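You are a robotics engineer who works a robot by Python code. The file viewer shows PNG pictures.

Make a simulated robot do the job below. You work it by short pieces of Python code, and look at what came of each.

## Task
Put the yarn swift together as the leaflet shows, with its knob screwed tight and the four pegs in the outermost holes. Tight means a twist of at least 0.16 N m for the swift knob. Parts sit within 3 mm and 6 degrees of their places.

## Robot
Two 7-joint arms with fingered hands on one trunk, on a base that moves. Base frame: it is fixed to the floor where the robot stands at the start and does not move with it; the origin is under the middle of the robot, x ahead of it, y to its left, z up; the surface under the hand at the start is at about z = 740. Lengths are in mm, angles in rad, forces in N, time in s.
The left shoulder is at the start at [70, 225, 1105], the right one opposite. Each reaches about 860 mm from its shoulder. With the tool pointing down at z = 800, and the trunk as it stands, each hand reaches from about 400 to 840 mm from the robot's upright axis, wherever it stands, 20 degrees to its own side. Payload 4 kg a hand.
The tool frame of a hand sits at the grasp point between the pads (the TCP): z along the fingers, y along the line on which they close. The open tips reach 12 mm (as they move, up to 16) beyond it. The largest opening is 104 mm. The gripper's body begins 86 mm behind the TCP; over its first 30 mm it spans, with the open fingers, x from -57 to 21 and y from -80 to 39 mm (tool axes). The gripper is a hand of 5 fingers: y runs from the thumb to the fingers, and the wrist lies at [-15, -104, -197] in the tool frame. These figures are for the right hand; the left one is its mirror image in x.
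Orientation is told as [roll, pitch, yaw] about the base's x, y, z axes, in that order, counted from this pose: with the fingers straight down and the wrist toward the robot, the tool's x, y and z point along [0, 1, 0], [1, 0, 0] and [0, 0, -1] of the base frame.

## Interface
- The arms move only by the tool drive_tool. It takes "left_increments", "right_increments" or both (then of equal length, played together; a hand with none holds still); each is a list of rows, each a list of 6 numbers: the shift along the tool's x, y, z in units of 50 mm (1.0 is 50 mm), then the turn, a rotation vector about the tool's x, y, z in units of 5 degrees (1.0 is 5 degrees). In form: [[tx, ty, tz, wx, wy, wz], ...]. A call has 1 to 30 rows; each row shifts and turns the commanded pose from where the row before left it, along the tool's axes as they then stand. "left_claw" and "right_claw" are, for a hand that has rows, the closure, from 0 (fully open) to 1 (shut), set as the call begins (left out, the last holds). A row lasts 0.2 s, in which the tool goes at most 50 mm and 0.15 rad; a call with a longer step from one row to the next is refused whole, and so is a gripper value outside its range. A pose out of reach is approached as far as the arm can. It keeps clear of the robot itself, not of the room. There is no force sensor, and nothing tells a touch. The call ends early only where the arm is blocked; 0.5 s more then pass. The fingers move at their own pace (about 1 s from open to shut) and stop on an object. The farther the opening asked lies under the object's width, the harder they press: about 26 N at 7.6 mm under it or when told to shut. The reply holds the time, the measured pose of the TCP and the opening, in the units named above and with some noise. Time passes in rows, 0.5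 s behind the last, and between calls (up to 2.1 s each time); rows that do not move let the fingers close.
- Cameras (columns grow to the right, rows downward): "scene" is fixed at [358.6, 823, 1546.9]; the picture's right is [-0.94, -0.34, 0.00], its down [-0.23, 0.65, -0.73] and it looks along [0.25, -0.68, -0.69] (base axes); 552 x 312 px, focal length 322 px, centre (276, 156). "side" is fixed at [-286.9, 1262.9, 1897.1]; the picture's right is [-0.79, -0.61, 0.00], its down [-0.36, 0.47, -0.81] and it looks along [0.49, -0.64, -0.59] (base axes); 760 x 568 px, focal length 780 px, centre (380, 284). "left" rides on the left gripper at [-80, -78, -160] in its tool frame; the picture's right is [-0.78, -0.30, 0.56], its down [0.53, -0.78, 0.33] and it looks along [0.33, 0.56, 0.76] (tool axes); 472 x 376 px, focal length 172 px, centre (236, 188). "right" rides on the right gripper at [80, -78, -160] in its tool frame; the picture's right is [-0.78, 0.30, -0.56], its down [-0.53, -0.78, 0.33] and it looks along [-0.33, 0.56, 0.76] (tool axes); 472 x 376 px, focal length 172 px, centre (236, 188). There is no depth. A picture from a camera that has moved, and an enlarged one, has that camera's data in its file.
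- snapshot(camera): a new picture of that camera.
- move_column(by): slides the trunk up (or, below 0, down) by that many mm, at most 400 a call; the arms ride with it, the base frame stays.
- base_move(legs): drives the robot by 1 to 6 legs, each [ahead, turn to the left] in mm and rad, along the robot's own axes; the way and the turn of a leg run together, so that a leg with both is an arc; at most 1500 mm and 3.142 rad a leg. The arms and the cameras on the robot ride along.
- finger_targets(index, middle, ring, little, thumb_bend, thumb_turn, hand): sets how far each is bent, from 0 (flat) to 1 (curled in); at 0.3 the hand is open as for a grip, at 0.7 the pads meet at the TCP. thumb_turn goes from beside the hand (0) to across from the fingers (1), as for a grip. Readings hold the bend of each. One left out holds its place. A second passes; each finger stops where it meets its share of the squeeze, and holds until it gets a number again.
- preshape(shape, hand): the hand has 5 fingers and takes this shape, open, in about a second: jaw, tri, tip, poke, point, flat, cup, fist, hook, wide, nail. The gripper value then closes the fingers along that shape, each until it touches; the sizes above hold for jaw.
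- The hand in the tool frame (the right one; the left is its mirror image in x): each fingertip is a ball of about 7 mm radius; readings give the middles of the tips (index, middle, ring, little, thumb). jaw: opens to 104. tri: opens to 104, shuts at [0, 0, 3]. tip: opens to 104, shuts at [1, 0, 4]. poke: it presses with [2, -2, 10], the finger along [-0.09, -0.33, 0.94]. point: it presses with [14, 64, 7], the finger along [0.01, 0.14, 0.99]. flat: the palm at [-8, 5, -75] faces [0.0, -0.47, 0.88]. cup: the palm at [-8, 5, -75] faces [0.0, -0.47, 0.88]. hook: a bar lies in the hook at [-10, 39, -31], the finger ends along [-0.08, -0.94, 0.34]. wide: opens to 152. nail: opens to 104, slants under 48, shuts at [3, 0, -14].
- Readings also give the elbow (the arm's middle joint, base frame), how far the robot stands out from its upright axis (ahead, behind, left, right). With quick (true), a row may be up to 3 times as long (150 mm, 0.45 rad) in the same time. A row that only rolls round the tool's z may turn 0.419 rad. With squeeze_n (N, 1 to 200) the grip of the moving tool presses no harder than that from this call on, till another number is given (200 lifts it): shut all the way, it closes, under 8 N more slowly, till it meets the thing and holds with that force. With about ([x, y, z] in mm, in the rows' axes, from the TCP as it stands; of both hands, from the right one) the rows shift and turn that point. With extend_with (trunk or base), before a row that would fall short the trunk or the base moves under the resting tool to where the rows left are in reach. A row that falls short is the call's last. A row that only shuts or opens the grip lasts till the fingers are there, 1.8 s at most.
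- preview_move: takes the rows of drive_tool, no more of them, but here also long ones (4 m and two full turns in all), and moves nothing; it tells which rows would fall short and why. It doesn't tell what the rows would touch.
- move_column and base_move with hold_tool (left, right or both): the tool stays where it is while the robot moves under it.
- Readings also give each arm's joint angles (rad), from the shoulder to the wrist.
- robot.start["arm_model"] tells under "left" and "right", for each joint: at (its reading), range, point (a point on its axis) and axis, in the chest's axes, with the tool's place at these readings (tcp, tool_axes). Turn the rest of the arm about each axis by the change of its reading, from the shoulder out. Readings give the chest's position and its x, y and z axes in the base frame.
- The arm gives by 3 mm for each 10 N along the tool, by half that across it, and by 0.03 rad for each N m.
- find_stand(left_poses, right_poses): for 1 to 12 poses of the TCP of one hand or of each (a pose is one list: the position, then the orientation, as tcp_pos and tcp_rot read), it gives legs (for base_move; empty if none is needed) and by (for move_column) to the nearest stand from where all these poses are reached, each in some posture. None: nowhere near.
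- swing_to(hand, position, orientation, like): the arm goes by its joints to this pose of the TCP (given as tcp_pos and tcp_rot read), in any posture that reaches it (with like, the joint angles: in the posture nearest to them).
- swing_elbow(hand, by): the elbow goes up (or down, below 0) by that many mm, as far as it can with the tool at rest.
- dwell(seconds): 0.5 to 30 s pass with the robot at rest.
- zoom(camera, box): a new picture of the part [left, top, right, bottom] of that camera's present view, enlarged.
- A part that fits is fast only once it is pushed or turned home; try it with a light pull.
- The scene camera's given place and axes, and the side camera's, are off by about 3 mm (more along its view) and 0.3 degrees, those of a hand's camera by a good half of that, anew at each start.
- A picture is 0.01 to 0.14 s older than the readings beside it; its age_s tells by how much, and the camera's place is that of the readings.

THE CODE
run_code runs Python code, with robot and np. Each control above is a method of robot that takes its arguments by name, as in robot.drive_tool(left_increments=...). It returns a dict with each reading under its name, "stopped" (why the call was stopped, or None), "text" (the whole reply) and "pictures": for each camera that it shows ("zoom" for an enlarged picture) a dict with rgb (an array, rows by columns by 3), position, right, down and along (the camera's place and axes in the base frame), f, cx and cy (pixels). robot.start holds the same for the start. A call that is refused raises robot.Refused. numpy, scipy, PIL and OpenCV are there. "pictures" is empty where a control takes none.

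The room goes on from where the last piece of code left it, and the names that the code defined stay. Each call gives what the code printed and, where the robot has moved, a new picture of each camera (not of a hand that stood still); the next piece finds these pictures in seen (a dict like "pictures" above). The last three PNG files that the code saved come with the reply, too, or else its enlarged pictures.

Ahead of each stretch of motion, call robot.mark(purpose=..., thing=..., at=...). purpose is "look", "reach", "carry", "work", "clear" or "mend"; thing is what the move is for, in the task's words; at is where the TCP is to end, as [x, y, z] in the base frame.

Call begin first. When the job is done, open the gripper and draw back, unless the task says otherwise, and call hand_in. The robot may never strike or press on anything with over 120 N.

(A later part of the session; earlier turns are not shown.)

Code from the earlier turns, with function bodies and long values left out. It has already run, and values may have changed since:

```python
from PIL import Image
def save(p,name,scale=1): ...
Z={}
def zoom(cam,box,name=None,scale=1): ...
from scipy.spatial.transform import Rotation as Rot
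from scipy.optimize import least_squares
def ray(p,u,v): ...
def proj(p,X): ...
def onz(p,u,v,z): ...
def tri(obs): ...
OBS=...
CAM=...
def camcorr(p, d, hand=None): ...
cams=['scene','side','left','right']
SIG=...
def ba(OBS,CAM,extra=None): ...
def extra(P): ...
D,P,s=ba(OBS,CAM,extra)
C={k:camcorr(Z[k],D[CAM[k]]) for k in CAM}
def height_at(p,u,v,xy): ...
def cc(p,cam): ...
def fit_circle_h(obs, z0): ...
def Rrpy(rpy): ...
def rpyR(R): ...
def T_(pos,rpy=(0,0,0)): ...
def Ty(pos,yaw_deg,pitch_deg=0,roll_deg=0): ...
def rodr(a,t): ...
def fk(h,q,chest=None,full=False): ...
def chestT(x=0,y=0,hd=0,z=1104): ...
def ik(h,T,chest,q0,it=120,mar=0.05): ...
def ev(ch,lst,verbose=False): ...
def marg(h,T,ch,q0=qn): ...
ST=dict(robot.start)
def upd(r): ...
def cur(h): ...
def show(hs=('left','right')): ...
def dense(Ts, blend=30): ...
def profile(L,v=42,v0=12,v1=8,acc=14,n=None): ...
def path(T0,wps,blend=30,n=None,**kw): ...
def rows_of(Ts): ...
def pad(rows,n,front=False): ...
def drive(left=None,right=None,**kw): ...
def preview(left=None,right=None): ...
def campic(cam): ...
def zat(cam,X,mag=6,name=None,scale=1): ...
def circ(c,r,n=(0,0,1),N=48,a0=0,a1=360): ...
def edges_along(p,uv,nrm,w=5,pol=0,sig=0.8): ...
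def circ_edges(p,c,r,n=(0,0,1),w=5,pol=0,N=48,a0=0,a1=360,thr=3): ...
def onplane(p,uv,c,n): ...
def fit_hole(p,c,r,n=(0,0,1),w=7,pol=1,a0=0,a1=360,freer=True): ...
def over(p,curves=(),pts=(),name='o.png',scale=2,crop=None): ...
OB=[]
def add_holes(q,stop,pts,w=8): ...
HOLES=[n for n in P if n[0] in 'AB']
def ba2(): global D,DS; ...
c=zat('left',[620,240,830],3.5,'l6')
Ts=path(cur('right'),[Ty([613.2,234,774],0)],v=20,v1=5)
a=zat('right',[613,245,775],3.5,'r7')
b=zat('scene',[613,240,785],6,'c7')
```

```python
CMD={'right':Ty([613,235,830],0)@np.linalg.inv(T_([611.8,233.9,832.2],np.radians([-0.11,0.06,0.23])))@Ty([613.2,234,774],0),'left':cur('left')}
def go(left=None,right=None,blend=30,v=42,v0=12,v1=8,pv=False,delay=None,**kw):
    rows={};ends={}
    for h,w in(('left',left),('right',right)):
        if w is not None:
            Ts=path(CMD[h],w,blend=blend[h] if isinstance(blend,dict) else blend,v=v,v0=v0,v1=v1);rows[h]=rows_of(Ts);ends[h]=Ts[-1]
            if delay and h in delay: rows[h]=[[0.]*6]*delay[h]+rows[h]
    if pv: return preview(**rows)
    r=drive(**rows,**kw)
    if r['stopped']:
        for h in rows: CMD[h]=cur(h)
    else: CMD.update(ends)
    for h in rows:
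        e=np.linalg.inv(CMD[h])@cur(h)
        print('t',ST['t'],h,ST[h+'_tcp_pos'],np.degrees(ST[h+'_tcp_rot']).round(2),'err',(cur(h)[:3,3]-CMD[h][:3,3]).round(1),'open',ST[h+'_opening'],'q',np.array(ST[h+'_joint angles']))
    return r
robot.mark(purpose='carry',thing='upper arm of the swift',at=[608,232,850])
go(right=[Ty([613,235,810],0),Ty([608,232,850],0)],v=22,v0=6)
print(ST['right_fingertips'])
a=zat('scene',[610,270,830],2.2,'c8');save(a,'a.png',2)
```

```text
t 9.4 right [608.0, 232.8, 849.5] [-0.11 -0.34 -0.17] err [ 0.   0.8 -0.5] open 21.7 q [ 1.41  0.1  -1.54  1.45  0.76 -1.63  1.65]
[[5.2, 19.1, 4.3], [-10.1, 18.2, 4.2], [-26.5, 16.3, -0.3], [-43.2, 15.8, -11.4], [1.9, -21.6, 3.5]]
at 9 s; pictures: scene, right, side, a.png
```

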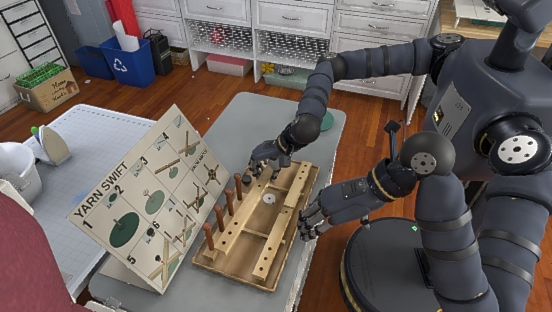

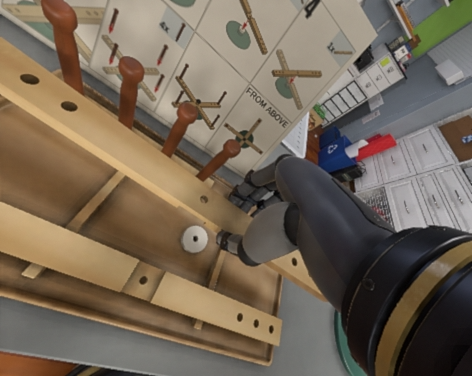

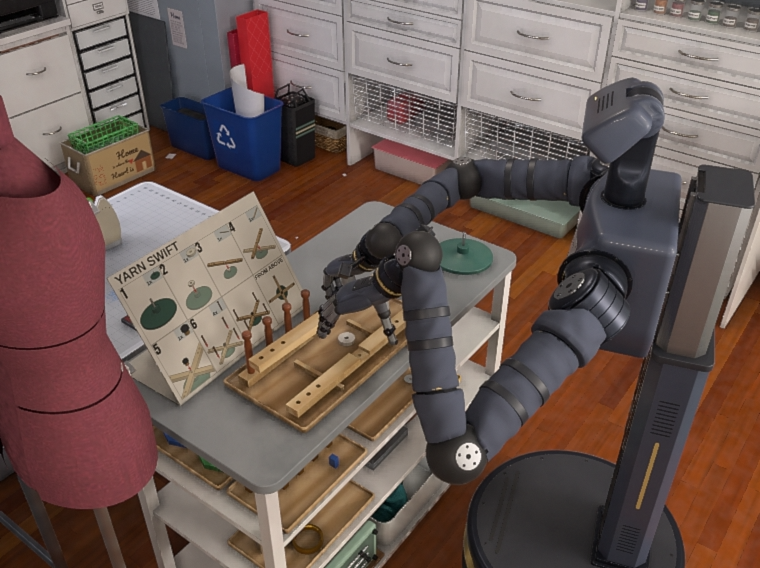

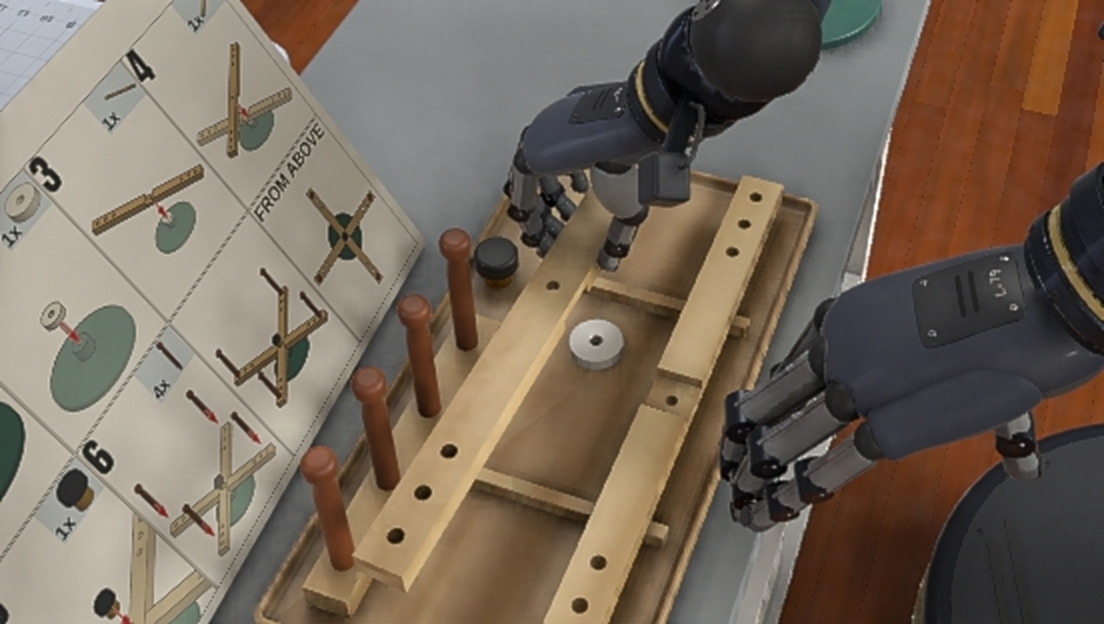

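```python
HL={'L1':135,'L2':165,'L3':195,'C':0,'R1':-135,'R2':-165,'R3':-195}
SC=194.3/195
def barT(x):
    T=np.eye(4);T[:3,:3]=Rot.from_euler('yxz',x[3:6],degrees=True).as_matrix();T[:3,3]=x[:3];return T  # local y along bar, origin centre of top face
def app(T,X): return np.atleast_2d(X)@T[:3,:3].T+T[:3,3]
rr=cc(seen['right'],'right')
ob=[(C['c8'],'C',(276.5,143)),(C['c8'],'L1',(224.5,225.5)),(C['c8'],'L2',(211.5,246)),(C['c8'],'L3',(198,268)),(rr,'C',(204.5,199.5)),(rr,'L1',(68.5,106.5)),(rr,'L2',(29.5,79.5)),(rr,'R1',(294.5,262.5))]
s=least_squares(lambda x:np.r_[np.concatenate([proj(p,app(barT(x),[0,HL[n]*SC,0]))-uv for p,n,uv in ob]),x[3]*0.1],[610,270,850,0,0,0])
print(s.x,s.fun)
TB=barT(s.x)
def bar_edges(kind,W=16,H=18,L=215,N=16.3):
    # (p0,p1,normalA,normalB)
    E=[]
    for sx in(-1,1):
        if kind=='B':
            E.append(((sx*W,-L,0),(sx*W,L,0),(sx,0,0),(0,0,1)))
            for sy in(-1,1):E.append(((sx*W,sy*N,-H),(sx*W,sy*L,-H),(sx,0,0),(0,0,-1)))
        else:
            E.append(((sx*W,-L,-H),(sx*W,L,-H),(sx,0,0),(0,0,-1)))
            for sy in(-1,1):E.append(((sx*W,sy*N,0),(sx*W,sy*L,0),(sx,0,0),(0,0,1)))
    for sy in(-1,1):
        E.append(((-W,sy*L,0),(W,sy*L,0),(0,sy,0),(0,0,1)))
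        E.append(((-W,sy*L,-H),(W,sy*L,-H),(0,sy,0),(0,0,-1)))
        if kind=='A':E.append(((-W,sy*N,0),(W,sy*N,0),(0,-sy,0),(0,0,1)))
    return E
def bar_pts(kind,T,p,step=4):
    o=np.linalg.inv(T)@np.r_[p['position'],1];X=[];Tg=[]
    for a,b,n1,n2 in bar_edges(kind,W=BW,H=BH,L=BL):
        a=np.array(a,float);b=np.array(b,float)
        if max((o[:3]-a)@n1,(o[:3]-a)@n2)<=0: continue
        l=np.linalg.norm(b-a)
        for t in np.arange(2,l-1,step): X.append(a+(b-a)*t/l);Tg.append((b-a)/l)
    for n,y in HL.items():
        r=4.22 if n=='C' else 5.02;z=-BH/2 if(n=='C' and kind=='A') else 0
        for a in np.linspace(0,2*np.pi,16,endpoint=False):
            X.append([r*np.cos(a),y*SC+r*np.sin(a),z]);Tg.append([-np.sin(a),np.cos(a),0])
    return np.array(X),np.array(Tg)
BW,BH,BL=15.8,18,214.3
a=zat('right',app(TB,[0,40,0])[0],2,'r9');b=zat('scene',app(TB,[0,150,0])[0],6,'c9');c=zat('side',app(TB,[0,150,0])[0],6,'s9')
for p,n in((a,'a.png'),(b,'b.png'),(c,'c.png')): over(p,[app(TB,bar_pts('B',TB,p)[0])],name=n,scale=2 if n!='c.png' else 1)
```

```text
[606.76 271.66 852.96  -0.    -1.71  -4.41] [-0.73  0.71 -0.26  0.38 -0.2   0.52 -0.27  0.17  1.21  1.48  0.9   0.45 -0.8  -0.63  0.34 -0.04 -0.  ]
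at 9 s; pictures: a.png, b.png, c.png
```

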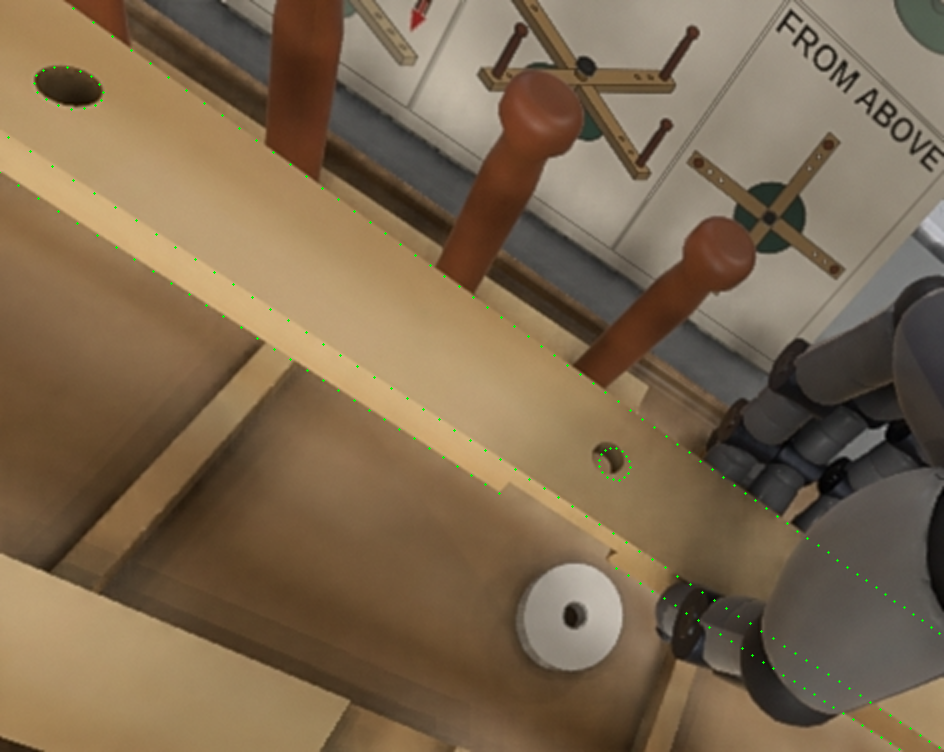

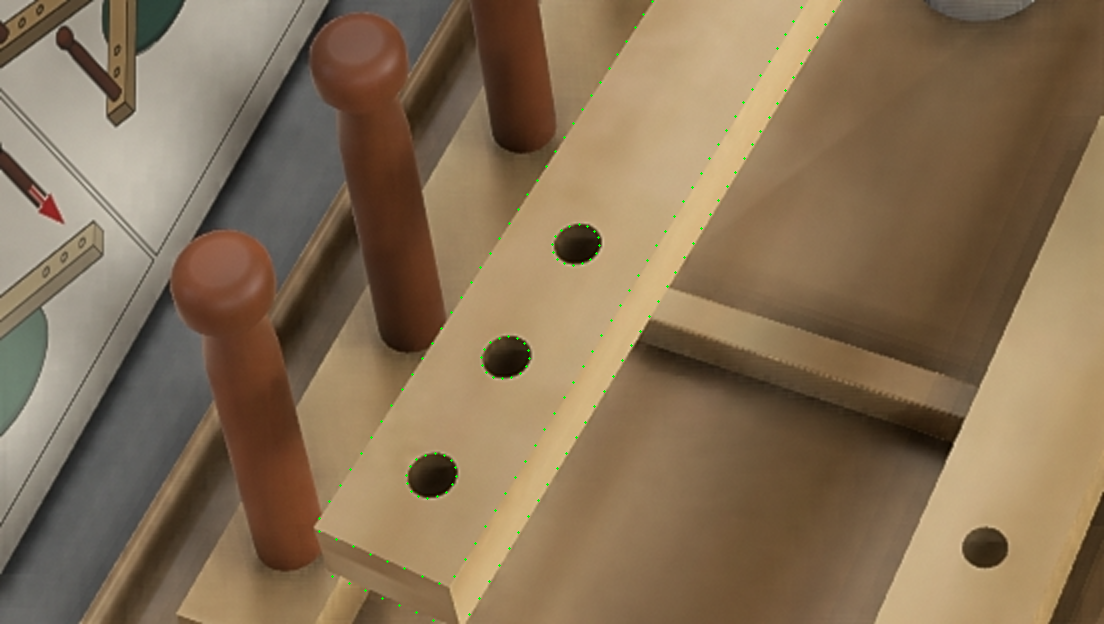

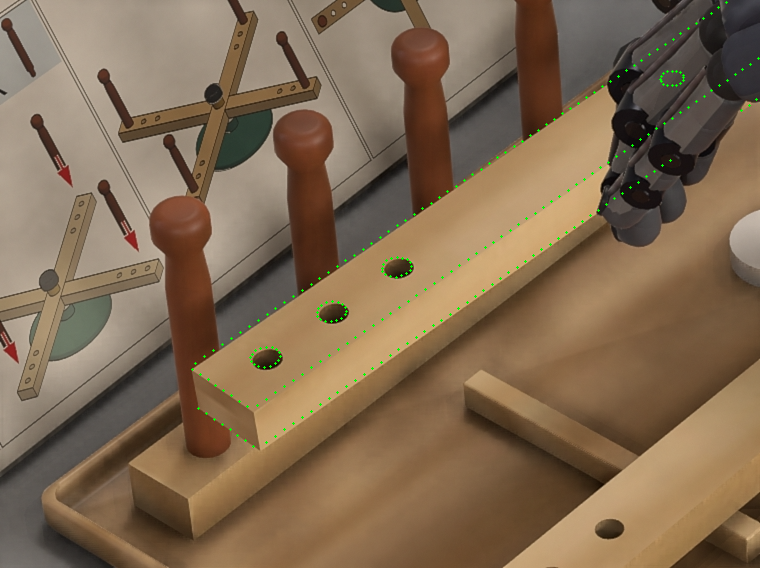

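```python
def dT(x):
    T=np.eye(4);T[:3,:3]=Rot.from_rotvec(np.radians(x[3:6])).as_matrix();T[:3,3]=x[:3];return T
def fit_model(ptsf,T,pics,ws=(6,3,2),prior=(20,20,20,10,10,10),thr=3,masks=None,verbose=True):
    T0=T.copy();x=np.zeros(6)
    for w in ws:
        T=T0@dT(x);M=[]
        for i,p in enumerate(pics):
            X,Tg=ptsf(T,p);Xw=app(T,X)
            ok=(Xw-p['position'])@p['along']>30;X,Tg,Xw=X[ok],Tg[ok],Xw[ok]
            uv=np.atleast_2d(proj(p,Xw));H,W=p['rgb'].shape[:2]
            ok=(uv[:,0]>w+2)&(uv[:,0]<W-w-2)&(uv[:,1]>w+2)&(uv[:,1]<H-w-2)
            if masks and masks[i] is not None: ok&=masks[i](uv,X)
            X,Tg,uv=X[ok],Tg[ok],uv[ok]
            if len(X)<3: continue
            tg=proj(p,app(T,X+0.01*Tg))-uv;nr=np.stack([tg[:,1],-tg[:,0]],1);nr/=np.linalg.norm(nr,axis=1)[:,None]
            e,st=edges_along(p,uv,nr,w);ok=st>thr
            if ok.sum()>2:M.append((p,X[ok],nr[ok],e[ok]))
        def f(x): return np.concatenate([((proj(p,app(T0@dT(x),X))-e)*nr).sum(1) for p,X,nr,e in M]+[x/np.array(prior)])
        s=least_squares(f,x,loss='cauchy',f_scale=max(0.4,w/5));x=s.x
    if verbose:
        k=0;o=[]
        for p,X,nr,e in M: r=s.fun[k:k+len(X)];k+=len(X);o.append((p.get('cam'),len(X),round(float(np.median(np.abs(r))),2)))
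        print(o)
    return T0@dT(x)
def pr(T,nm=''): print(nm,T[:3,3],'roll,pitch,yaw',Rot.from_matrix(T[:3,:3]).as_euler('yxz',degrees=True))
fB=lambda T,p:bar_pts('B',T,p);fA=lambda T,p:bar_pts('A',T,p)
d=zat('scene',app(TB,[0,0,0])[0],6,'c10')
TB=fit_model(fB,TB,[C['r9'],C['c9'],C['s9'],d]);pr(TB,'B')
GB=np.linalg.inv(cur('right'))@TB;print(GB)
def cyl_pts(T,p,rings,sides=()):
    # rings: (r,z,mode) mode 'all' or 'near'/'far'; sides: (r0,z0,r1,z1) silhouette lines
    o=(np.linalg.inv(T)@np.r_[p['position'],1])[:3];az=np.arctan2(o[1],o[0]);X=[];Tg=[]
    for r,z,m in rings:
        for a in np.linspace(0,2*np.pi,max(16,int(r*3)),endpoint=False):
            c=np.cos(a-az)
            if m=='all' or(m=='near' and c>0.2)or(m=='far' and c<-0.05): X.append([r*np.cos(a),r*np.sin(a),z]);Tg.append([-np.sin(a),np.cos(a),0])
    for r0,z0,r1,z1 in sides:
        for t in np.linspace(0,1,max(3,int(abs(z1-z0)/1.5))):
            r=r0+(r1-r0)*t;da=np.arccos(min(1,r/np.hypot(o[0],o[1])))
            for sg in(-1,1):
                a=az+sg*da;X.append([r*np.cos(a),r*np.sin(a),z0+(z1-z0)*t]);Tg.append([0,0,1])
    return np.array(X),np.array(Tg,float)
def Tp(X):
    T=np.eye(4);T[:3,3]=X;return T
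w1=zat('right',P['W'],6,'w1');w2=zat('scene',P['W'],6,'w2');w3=zat('side',P['W'],6,'w3');w4=zat('left',P['W'],6,'w4')
for p in (w1,w2,w3,w4):
    f=fit_hole(p,[593,231,757.5],19,w=7,pol=0);print(p['cam'],f)
fW=lambda T,p:cyl_pts(T,p,[(WR,0,'all'),(WR,-WH,'near')])
WR,WH=19,9
TW=fit_model(fW,Tp([593,231,757.5]),[w1,w2,w3,w4],prior=(20,20,20,.01,.01,.01));pr(TW,'W')
Image.fromarray(np.hstack([over(p,[app(TW,fW(TW,p)[0])],name=None,scale=3,crop=(int(proj(p,TW[:3,3])[0])-70,int(proj(p,TW[:3,3])[1])-70,int(proj(p,TW[:3,3])[0])+70,int(proj(p,TW[:3,3])[1])+70)) for p in(w1,w2,w3,w4)])).save('a.png')
RW=[Ty([575,150,885],18),Ty([590,40,895],65),Ty([640,-30,895],112)]
LW=[Ty([520,330,930],8),Ty([591,229,860],5),Ty([593,228.5,810],5)]
go(left=LW,right=RW,blend=60,pv=True,delay={'left':8})
```

```text
[('right', 104, 1.22), ('scene', 174, 0.29), ('side', 203, 0.23), ('scene', 122, 0.15)]
B [606.42 270.38 852.94] roll,pitch,yaw [-0.41 -2.45 -4.71]
[[-0.08  1.    0.04 37.57]
 [ 1.    0.08  0.   -1.68]
 [-0.    0.04 -1.   -3.53]
 [ 0.    0.    0.    1.  ]]
right None
scene (array([593.05, 231.05, 757.5 ]), np.float64(18.92546755691879), 0.004026398413525811, 48)
side (array([592.88, 231.09, 757.5 ]), np.float64(18.90290728975705), 0.0035849139203225633, 48)
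left (array([592.57, 231.44, 757.5 ]), np.float64(18.90651129410487), 0.008839124008508392, 48)
[('right', 15, 0.9), ('scene', 82, 0.47), ('side', 82, 0.24), ('left', 80, 0.47)]
W [592.66 231.37 757.83] roll,pitch,yaw [ 0.  0. -0.]
22 rows: every row is in reach
left fingertips at the last pose, as now bent (base frame): [[650.0, 227.0, 807.0], [650.0, 244.0, 806.0], [649.0, 261.0, 810.0], [645.0, 276.0, 829.0], [533.0, 223.0, 808.0]]
right fingertips at the last pose, as now bent (base frame): [[627.0, -15.0, 891.0], [641.0, -9.0, 891.0], [658.0, -5.0, 895.0], [674.0, 0.0, 907.0], [646.0, -52.0, 892.0]]
at 9 s; pictures: scene, side, a.png
```

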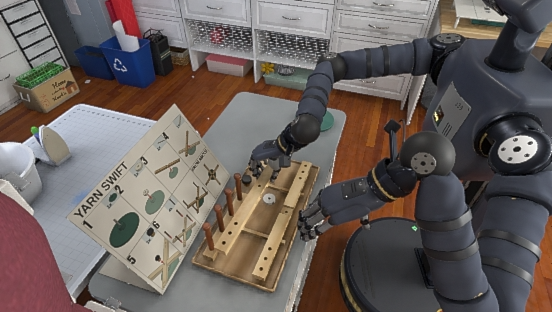

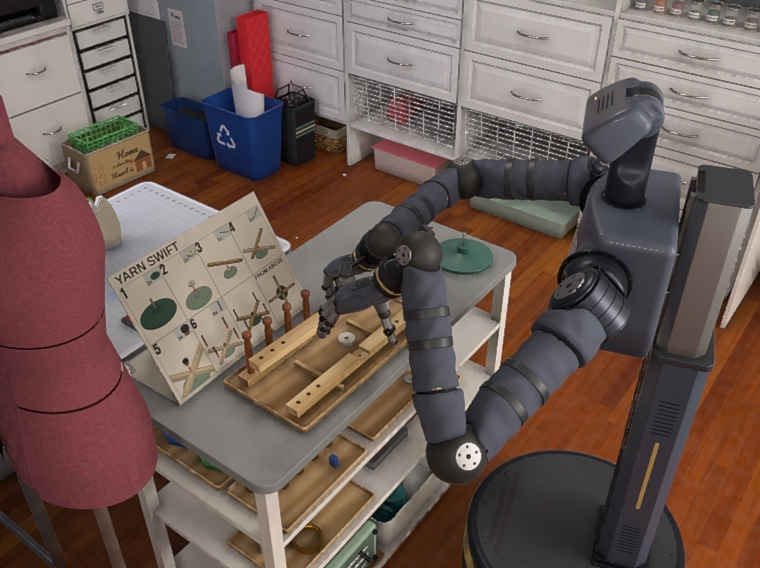

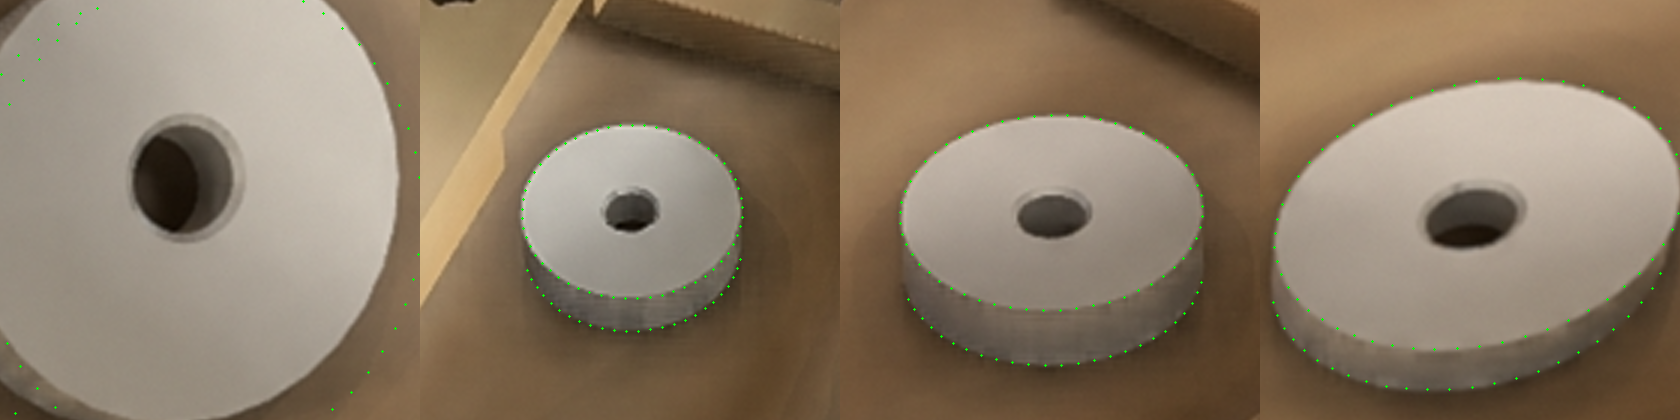

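```python
r=robot.snapshot(camera='right');print(r['text'])
for k in ('r6','r7','r9','w1'):
    p=Z[k];print(k,{a:np.round(b,4) for a,b in p.items() if a!='rgb'})
np.set_printoptions(precision=4)
for k in ('r6','r7','r9','w1'): print(Z[k]['right'],Z[k]['down'],Z[k]['along'])
np.set_printoptions(precision=2)
for n in ('AC','AR1','AR2','AR3'):
    q=zat('right',P[n],5);f=fit_hole(q,P[n],4.2 if n=='AC' else 5,w=16);print(n,None if f is None else (f[0]-P[n],f[1:]))
print(fit_hole(w1,[591,233,757.8],19,w=10,pol=0))
save(w1,'a.png')
```

```text
taken
r6 {'position': array([532.1, 312.7, 990.5]), 'right': array([ 0.3 , -0.77,  0.56]), 'down': array([-0.78, -0.54, -0.33]), 'along': array([ 0.56, -0.33, -0.76]), 'f': np.float64(688.8), 'cx': np.float64(376.8), 'cy': np.float64(-27.2), 'age_s': np.float64(0.022)}
r7 {'position': array([534.1, 315.5, 930.6]), 'right': array([ 0.29, -0.78,  0.56]), 'down': array([-0.78, -0.53, -0.34]), 'along': array([ 0.56, -0.34, -0.76]), 'f': np.float64(602.9), 'cx': np.float64(267.9), 'cy': np.float64(93.8), 'age_s': np.float64(0.041)}
r9 {'position': array([ 528.7,  315.6, 1007.8]), 'right': array([ 0.29, -0.78,  0.56]), 'down': array([-0.78, -0.53, -0.34]), 'along': array([ 0.56, -0.34, -0.76]), 'f': np.float64(344.4), 'cx': np.float64(368.0), 'cy': np.float64(206.2), 'age_s': np.float64(0.049)}
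w1 {'position': array([ 528.7,  315.6, 1007.8]), 'right': array([ 0.29, -0.78,  0.56]), 'down': array([-0.78, -0.53, -0.34]), 'along': array([ 0.56, -0.34, -0.76]), 'f': np.float64(1032.7), 'cx': np.float64(473.2), 'cy': np.float64(-127.1), 'age_s': np.float64(0.049)}
[ 0.2998 -0.7744  0.5572] [-0.7755 -0.5379 -0.3304] [ 0.5556 -0.333  -0.7619]
[ 0.2911 -0.7775  0.5574] [-0.7769 -0.5322 -0.3365] [ 0.5582 -0.3351 -0.759 ]
[ 0.2897 -0.7756  0.5609] [-0.7771 -0.5327 -0.3352] [ 0.5588 -0.3388 -0.7569]
[ 0.2897 -0.7756  0.5609] [-0.7771 -0.5327 -0.3352] [ 0.5588 -0.3388 -0.7569]
AC (array([1.53, 3.34, 0.  ]), (np.float64(4.264248320455081), 0.009028090076204087, 47))
AR1 (array([1.4 , 3.75, 0.  ]), (np.float64(5.034008161929179), 0.004536060383130813, 48))
AR2 (array([1.37, 3.83, 0.  ]), (np.float64(5.025530057558217), 0.004655423143910653, 48))
AR3 (array([1.36, 3.87, 0.  ]), (np.float64(5.004350536251009), 0.0004542507908138482, 48))
(array([592.88, 234.15, 757.8 ]), np.float64(19.523373312370005), 0.16070763217590667, 17)
at 9 s; pictures: a.png
```

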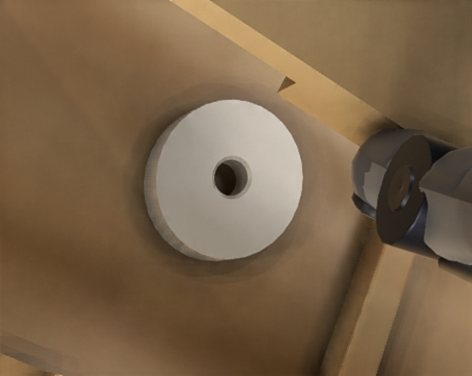

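```python
print(r.keys())
robot.mark(purpose='reach',thing='washer',at=[593,229,760])
r=upd(robot.preshape(shape='tri',hand='left'))
print(ST['left_fingertips'],ST['left_bend'],ST['left_tcp_pos'],ST['right_tcp_pos'],ST['right_tcp_rot'])
LW=[Ty([520,330,935],8),Ty([591,229.5,865],5),Ty([593,229.3,805],5)]
go(left=LW,right=RW,blend=60,delay={'left':8},left_claw=0.48)
print(ST['left_fingertips'],ST['left_bend'],ST['right_fingertips'])
```

```text
dict_keys(['stopped', 'text', 'taken', 'pictures'])
[[-9.5, 57.5, 2.2], [9.0, 58.8, 4.0], [25.3, -6.4, -51.6], [37.2, -9.9, -57.7], [-0.5, -59.2, 1.8]] [0.31, 0.3, 0.93, 0.93, 0.3, 0.97] [375.2, 451.6, 1027.0] [608.0, 233.0, 849.3] [-0.002, -0.006, -0.003]
t 15.2 left [591.8, 228.7, 804.9] [ 0.06 -0.11  5.04] err [-1.2 -0.6 -0.1] open 53.0 q [ 0.87  0.38 -0.98  1.75  0.48 -1.45  0.78]
t 15.2 right [639.0, -31.4, 894.3] [ -0.11   0.   111.96] err [-1.  -1.4 -0.7] open 20.4 q [ 1.4   0.9  -1.35  1.48  2.03 -1.34 -1.12]
[[-8.8, 34.3, 3.8], [9.2, 34.3, 3.3], [25.8, -6.5, -54.9], [37.2, -8.1, -61.5], [0.7, -33.2, 3.1]] [0.49, 0.5, 0.95, 0.96, 0.5, 1.0] [[5.2, 19.1, 4.3], [-11.4, 19.2, 3.3], [-26.3, 18.3, -0.4], [-43.2, 15.8, -11.4], [-0.6, -21.7, 2.9]]
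at 15 s; pictures: scene, right, left, side
```

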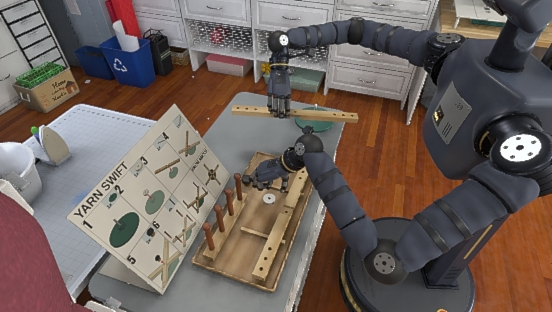

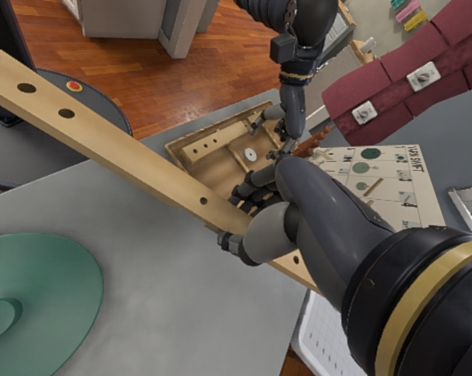

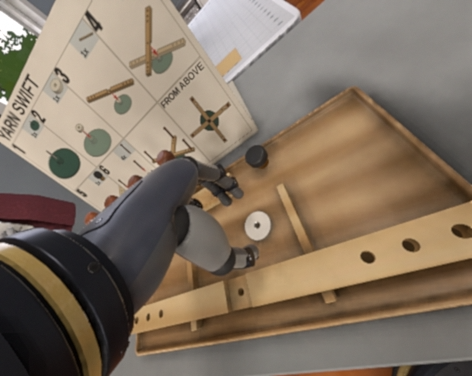

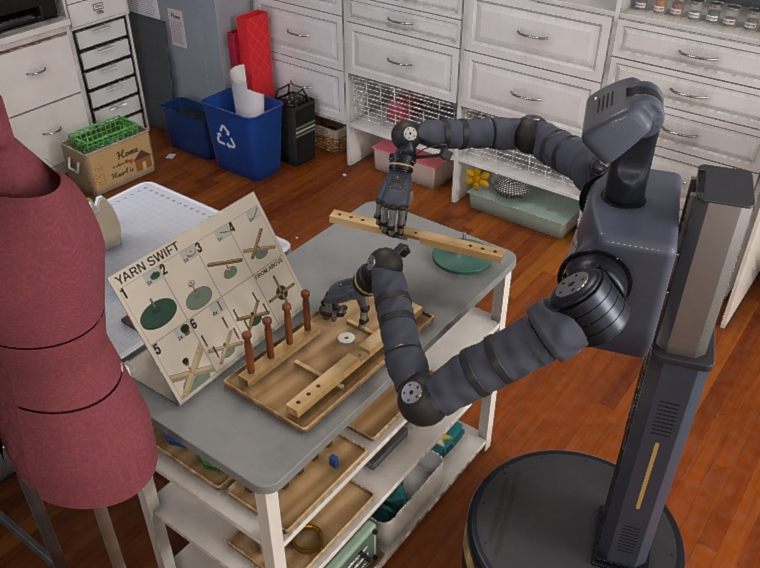

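```python
def sphere_outline(p,c,r=7):
    n=np.array(c)-p['position'];n=n/np.linalg.norm(n);return circ(c,r,n,N=28)
def mount(h):
    s=-1 if h=='left' else 1
    R=np.array([[-0.7770,0.2960*s,-0.5558*s],[-0.5342*s,-0.7768,0.3335],[-0.3330*s,0.5558,0.7616]]).T
    U,_,Vt=np.linalg.svd(R);M=np.eye(4);M[:3,:3]=U@Vt;M[:3,3]=[80*s,-78,-160];return M
def camT(p):
    T=np.eye(4);T[:3,:3]=np.stack([p['right'],p['down'],p['along']],1);T[:3,3]=p['position'];return T
def tool_of(q):
    # tool pose implied by the reported camera pose
    return camT(q['raw'])@np.linalg.inv(mount(q['cam']))
a=zat('left',[593,231,775],3.5,'l10');b=zat('scene',[593,231,785],6,'c11');c=zat('side',[593,231,785],6,'s11')
TL=tool_of(a);print(TL[:3,3],np.degrees(rpyR(TL[:3,:3])))
Tw=fit_model(fW,TW,[a],ws=(12,4,2),prior=(20,20,20,.01,.01,.01));pr(Tw,'W by left cam');print('in tool',(np.linalg.inv(TL)@Tw)[:3,3])
tips=np.array(ST['left_fingertips'])[[0,1,4]]
for p,n,T in((a,'a.png',TL),(b,'b.png',CMD['left']),(c,'c.png',CMD['left'])):
    over(p,[sphere_outline(p,x) for x in app(T,tips)]+[app(Tw if p is a else TW,fW(TW,p)[0])],name=n,scale=2,crop=None if p is not c else (180,130,580,440))
```

```text
[590.23 228.83 804.81] [ 0.17 -0.06  4.95]
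[('left', 73, 0.03)]
W by left cam [593.88 231.59 755.88] roll,pitch,yaw [ 0.  0. -0.]
in tool [ 2.29  3.82 48.94]
at 15 s; pictures: a.png, b.png, c.png
```

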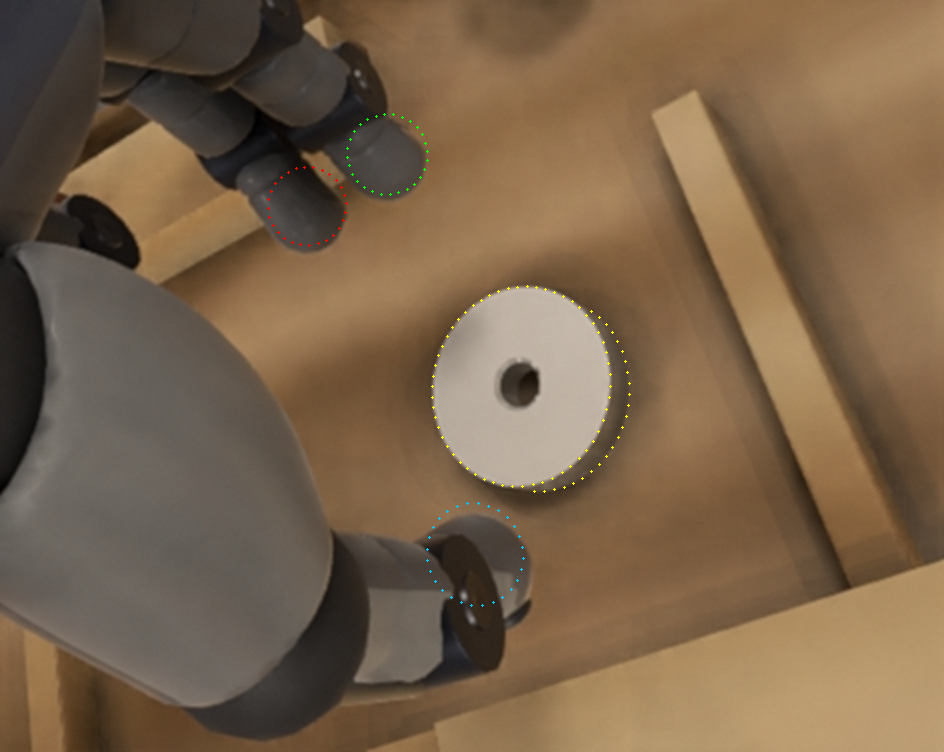

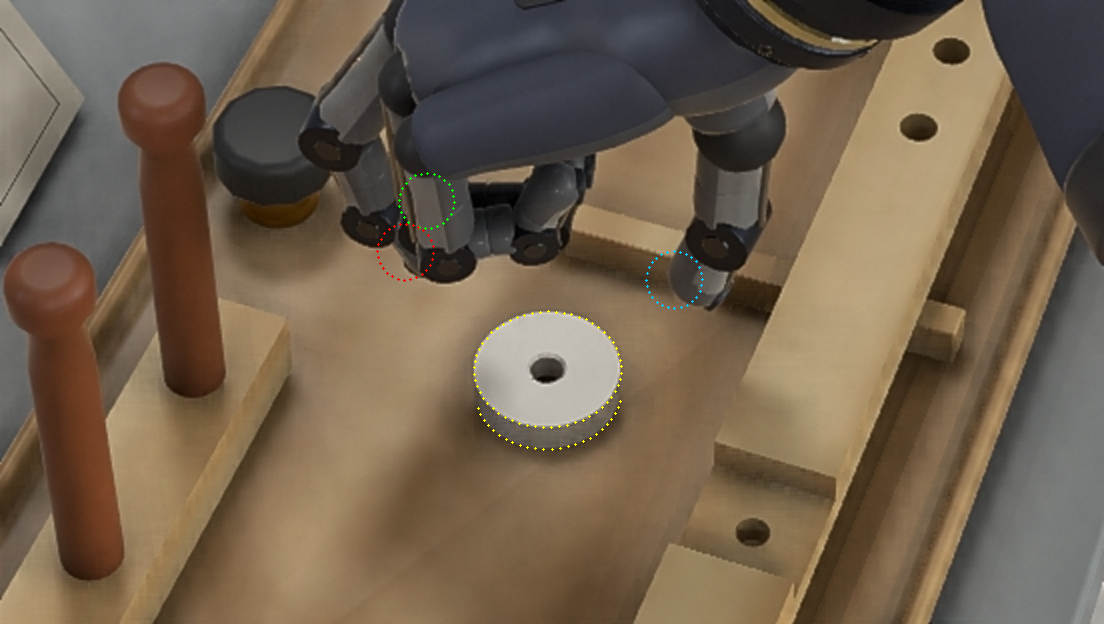

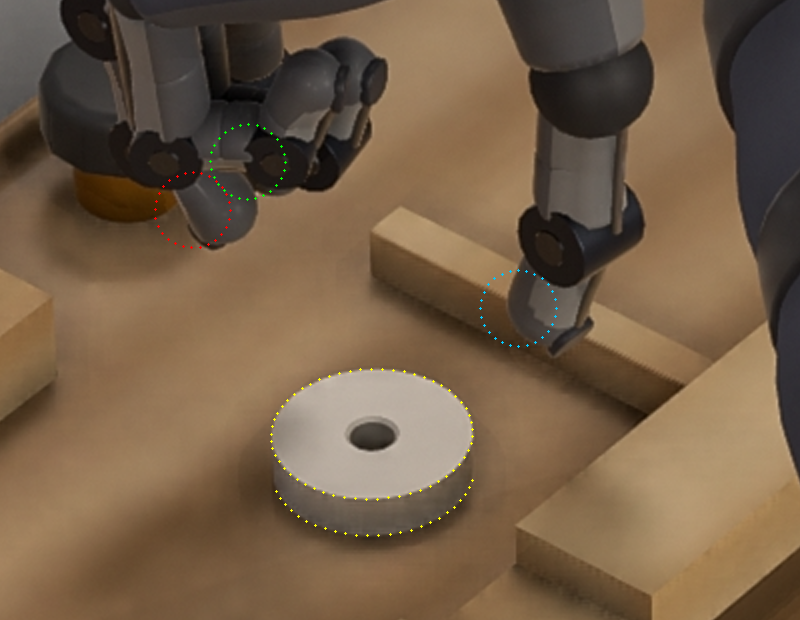

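```python
def sh(T,x=0,y=0,z=0): return T@Tp([x,y,z])
def wsh(T,x=0,y=0,z=0): return Tp([x,y,z])@T
T=CMD['left']
go(left=[sh(T,2,4.5,22),sh(T,2,4.5,47.5)],v=18,v1=4,blend=10)
r=drive(left=[[0]*6],left_claw=1.0,squeeze_n=12)
show(['left']);print(ST['left_fingertips'])
a=zat('left',[593,231,757],5,'l12');c=zat('side',[593,231,765],6,'s12')
save(a,'a.png',2);over(c,[app(TW,fW(TW,c)[0])],name='c.png',crop=(230,160,530,400),scale=3)
```

```text
t 16.4 left [596.7, 231.7, 757.5] [-0.06 -0.11  5.04] err [-0.6  0.   0. ] open 53.0 q [ 0.81  0.37 -1.01  1.67  0.42 -1.33  0.77]
t 17.7 stopped None
left [596.2, 231.8, 756.5] [ 0.06 -0.11  5.04] open 29.7 q [0.806, 0.372, -1.009, 1.665, 0.424, -1.333, 0.77]
[[-9.3, 20.1, 3.3], [9.3, 20.8, 3.5], [25.8, -6.5, -54.9], [37.2, -8.1, -61.5], [-0.3, -26.0, 2.3]]
at 18 s; pictures: scene, left, side, a.png, c.png
```

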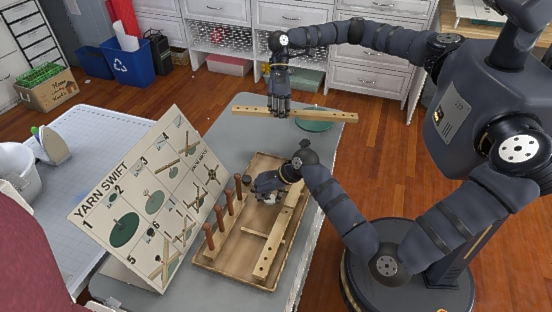

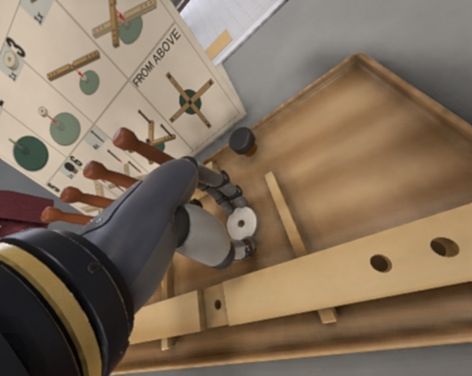

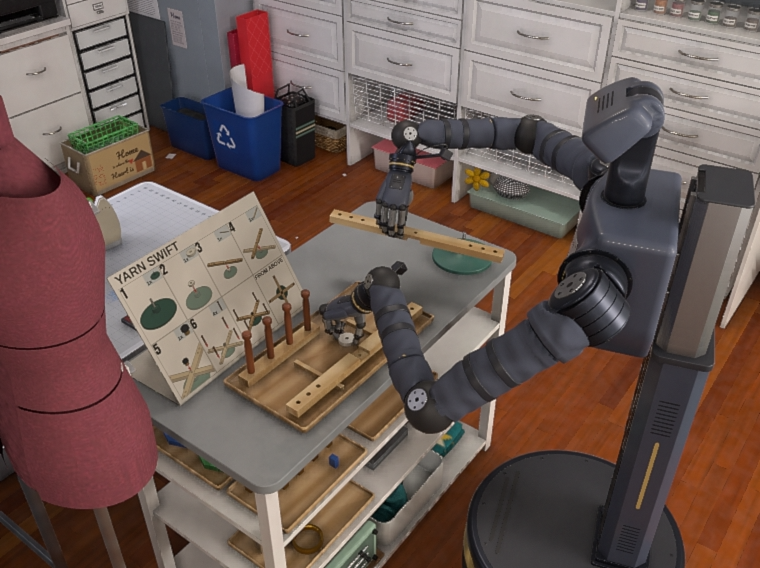

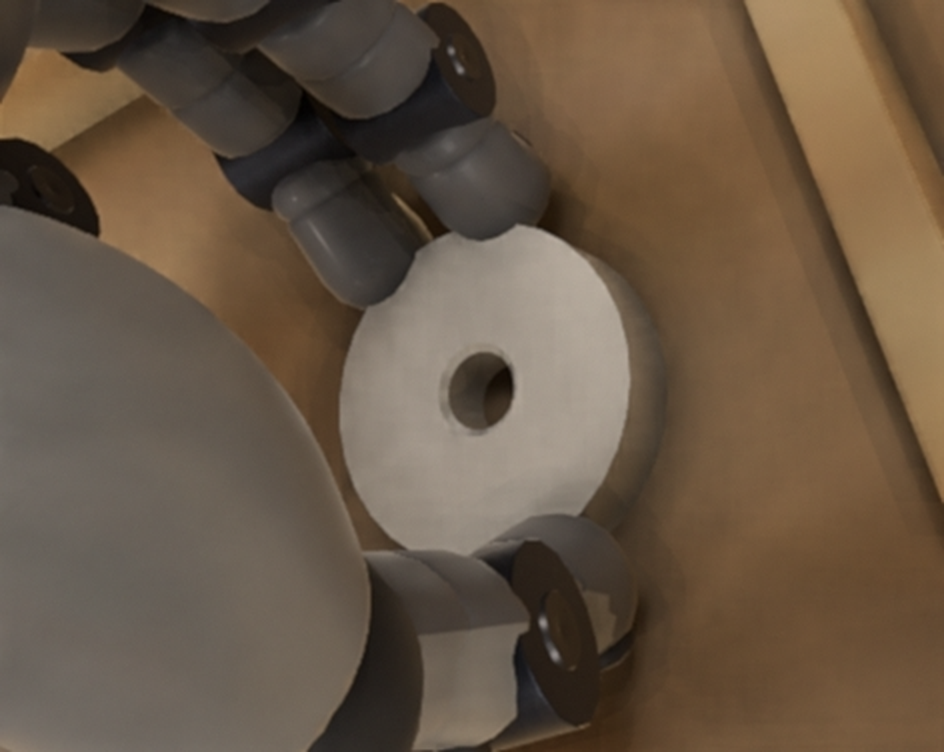

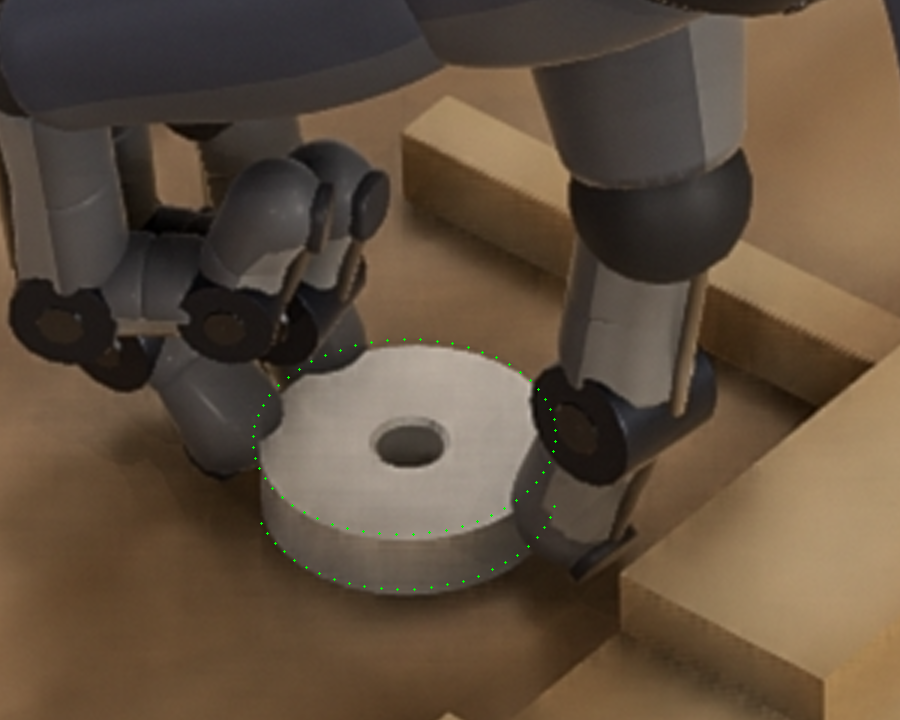

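```python
TL=tool_of(a);fW2=lambda T,p:cyl_pts(T,p,[(WR,0,'all')])
Tw=fit_model(fW2,TL@Tp([0,-1.5,2])@np.diag([1,-1,-1,1.]),[a],ws=(14,5,2),prior=(20,20,20,.01,.01,.01));print('in tool',(np.linalg.inv(TL)@Tw)[:3,3])
tips=np.array(ST['left_fingertips'])[[0,1,4]]
over(a,[sphere_outline(a,x) for x in app(TL,tips)]+[app(Tw,fW(Tw,a)[0])],name='a.png')
b=zat('scene',[593,231,760],6,'c12');d=zat('right',[593,231,760],6,'r12')
over(b,[app(TW,fW(TW,b)[0])],name='b.png',crop=(160,70,400,240),scale=4);save(d,'c.png',2)
```

```text
[('left', 40, 0.12)]
in tool [ 1.08 -3.06  2.05]
at 18 s; pictures: a.png, b.png, c.png
```

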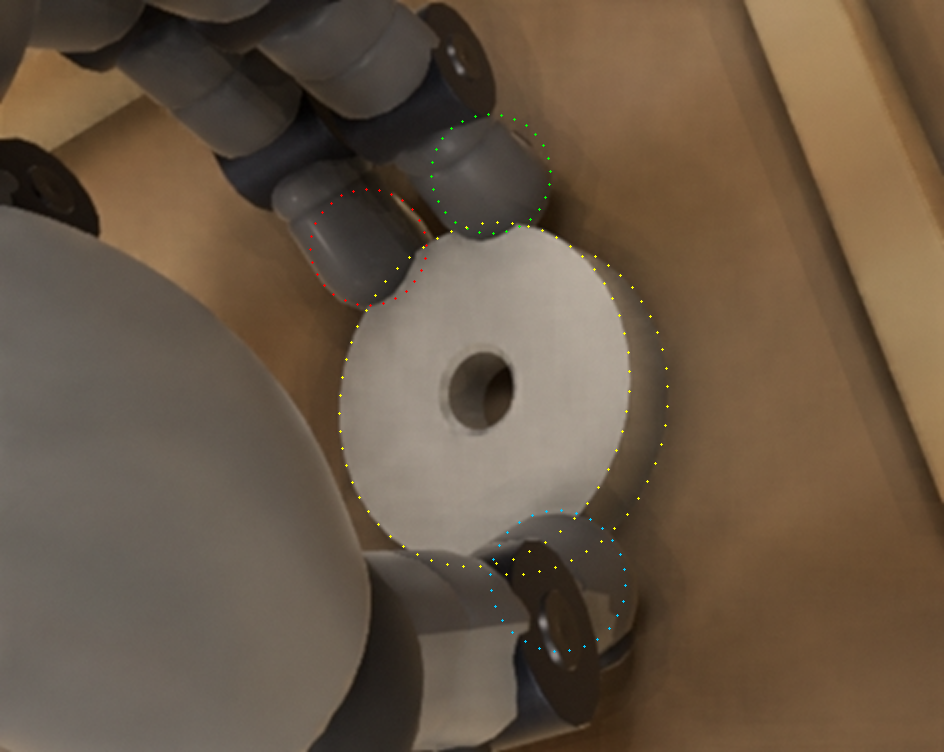

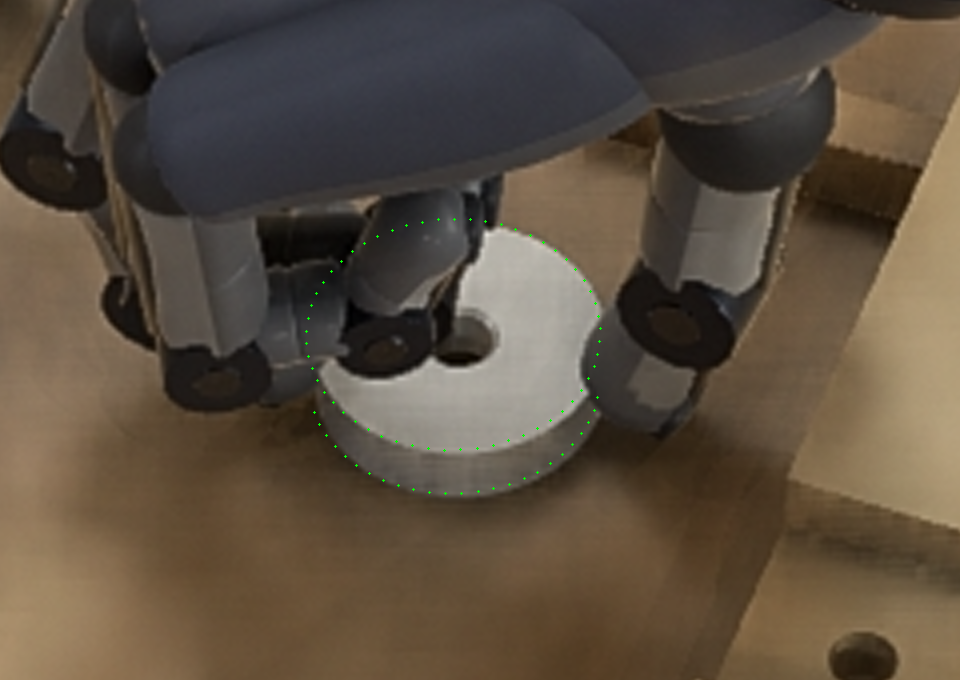

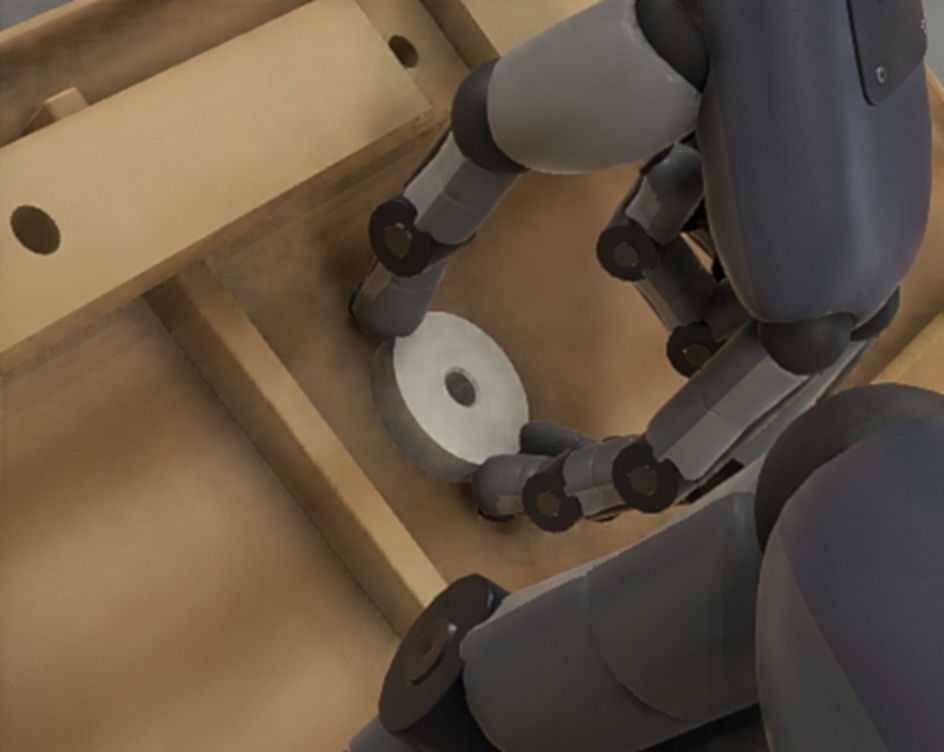

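```python
robot.mark(purpose='carry',thing='washer',at=[597,232,790])
go(left=[wsh(CMD['left'],z=30)],v=9,v0=3,v1=5)
print(ST['left_fingertips'])
a=zat('left',cur('left')[:3,3],5,'l13');TL=tool_of(a)
Tw=fit_model(fW,TL@Tp([1,-3,2])@np.diag([1,-1,-1,1.]),[a],ws=(14,5,2),prior=(20,20,20,5,5,.01));print('in tool',(np.linalg.inv(TL)@Tw));pr(Tw)
over(a,[app(Tw,fW(Tw,a)[0])],name='a.png',scale=1)
c=zat('side',[593,231,795],6,'s13');over(c,name='c.png',crop=(230,160,530,400),scale=3)
```

```text
t 18.9 left [595.4, 231.7, 786.7] [-0.06 -0.11  5.04] err [-1.9  0.  -0.8] open 27.0 q [ 0.84  0.37 -0.98  1.71  0.46 -1.4   0.76]
[[-9.5, 18.5, 3.5], [9.3, 20.8, 3.5], [24.5, -6.0, -64.8], [36.8, -7.5, -69.0], [0.1, -23.5, 2.6]]
[('left', 41, 0.13)]
in tool [[ 1.    0.    0.02  1.62]
 [-0.   -1.    0.   -1.45]
 [ 0.02 -0.   -1.    1.96]
 [ 0.    0.    0.    1.  ]]
 [594.35 232.74 784.47] roll,pitch,yaw [ 1.19  0.01 95.03]
at 19 s; pictures: scene, left, side, a.png, c.png
```

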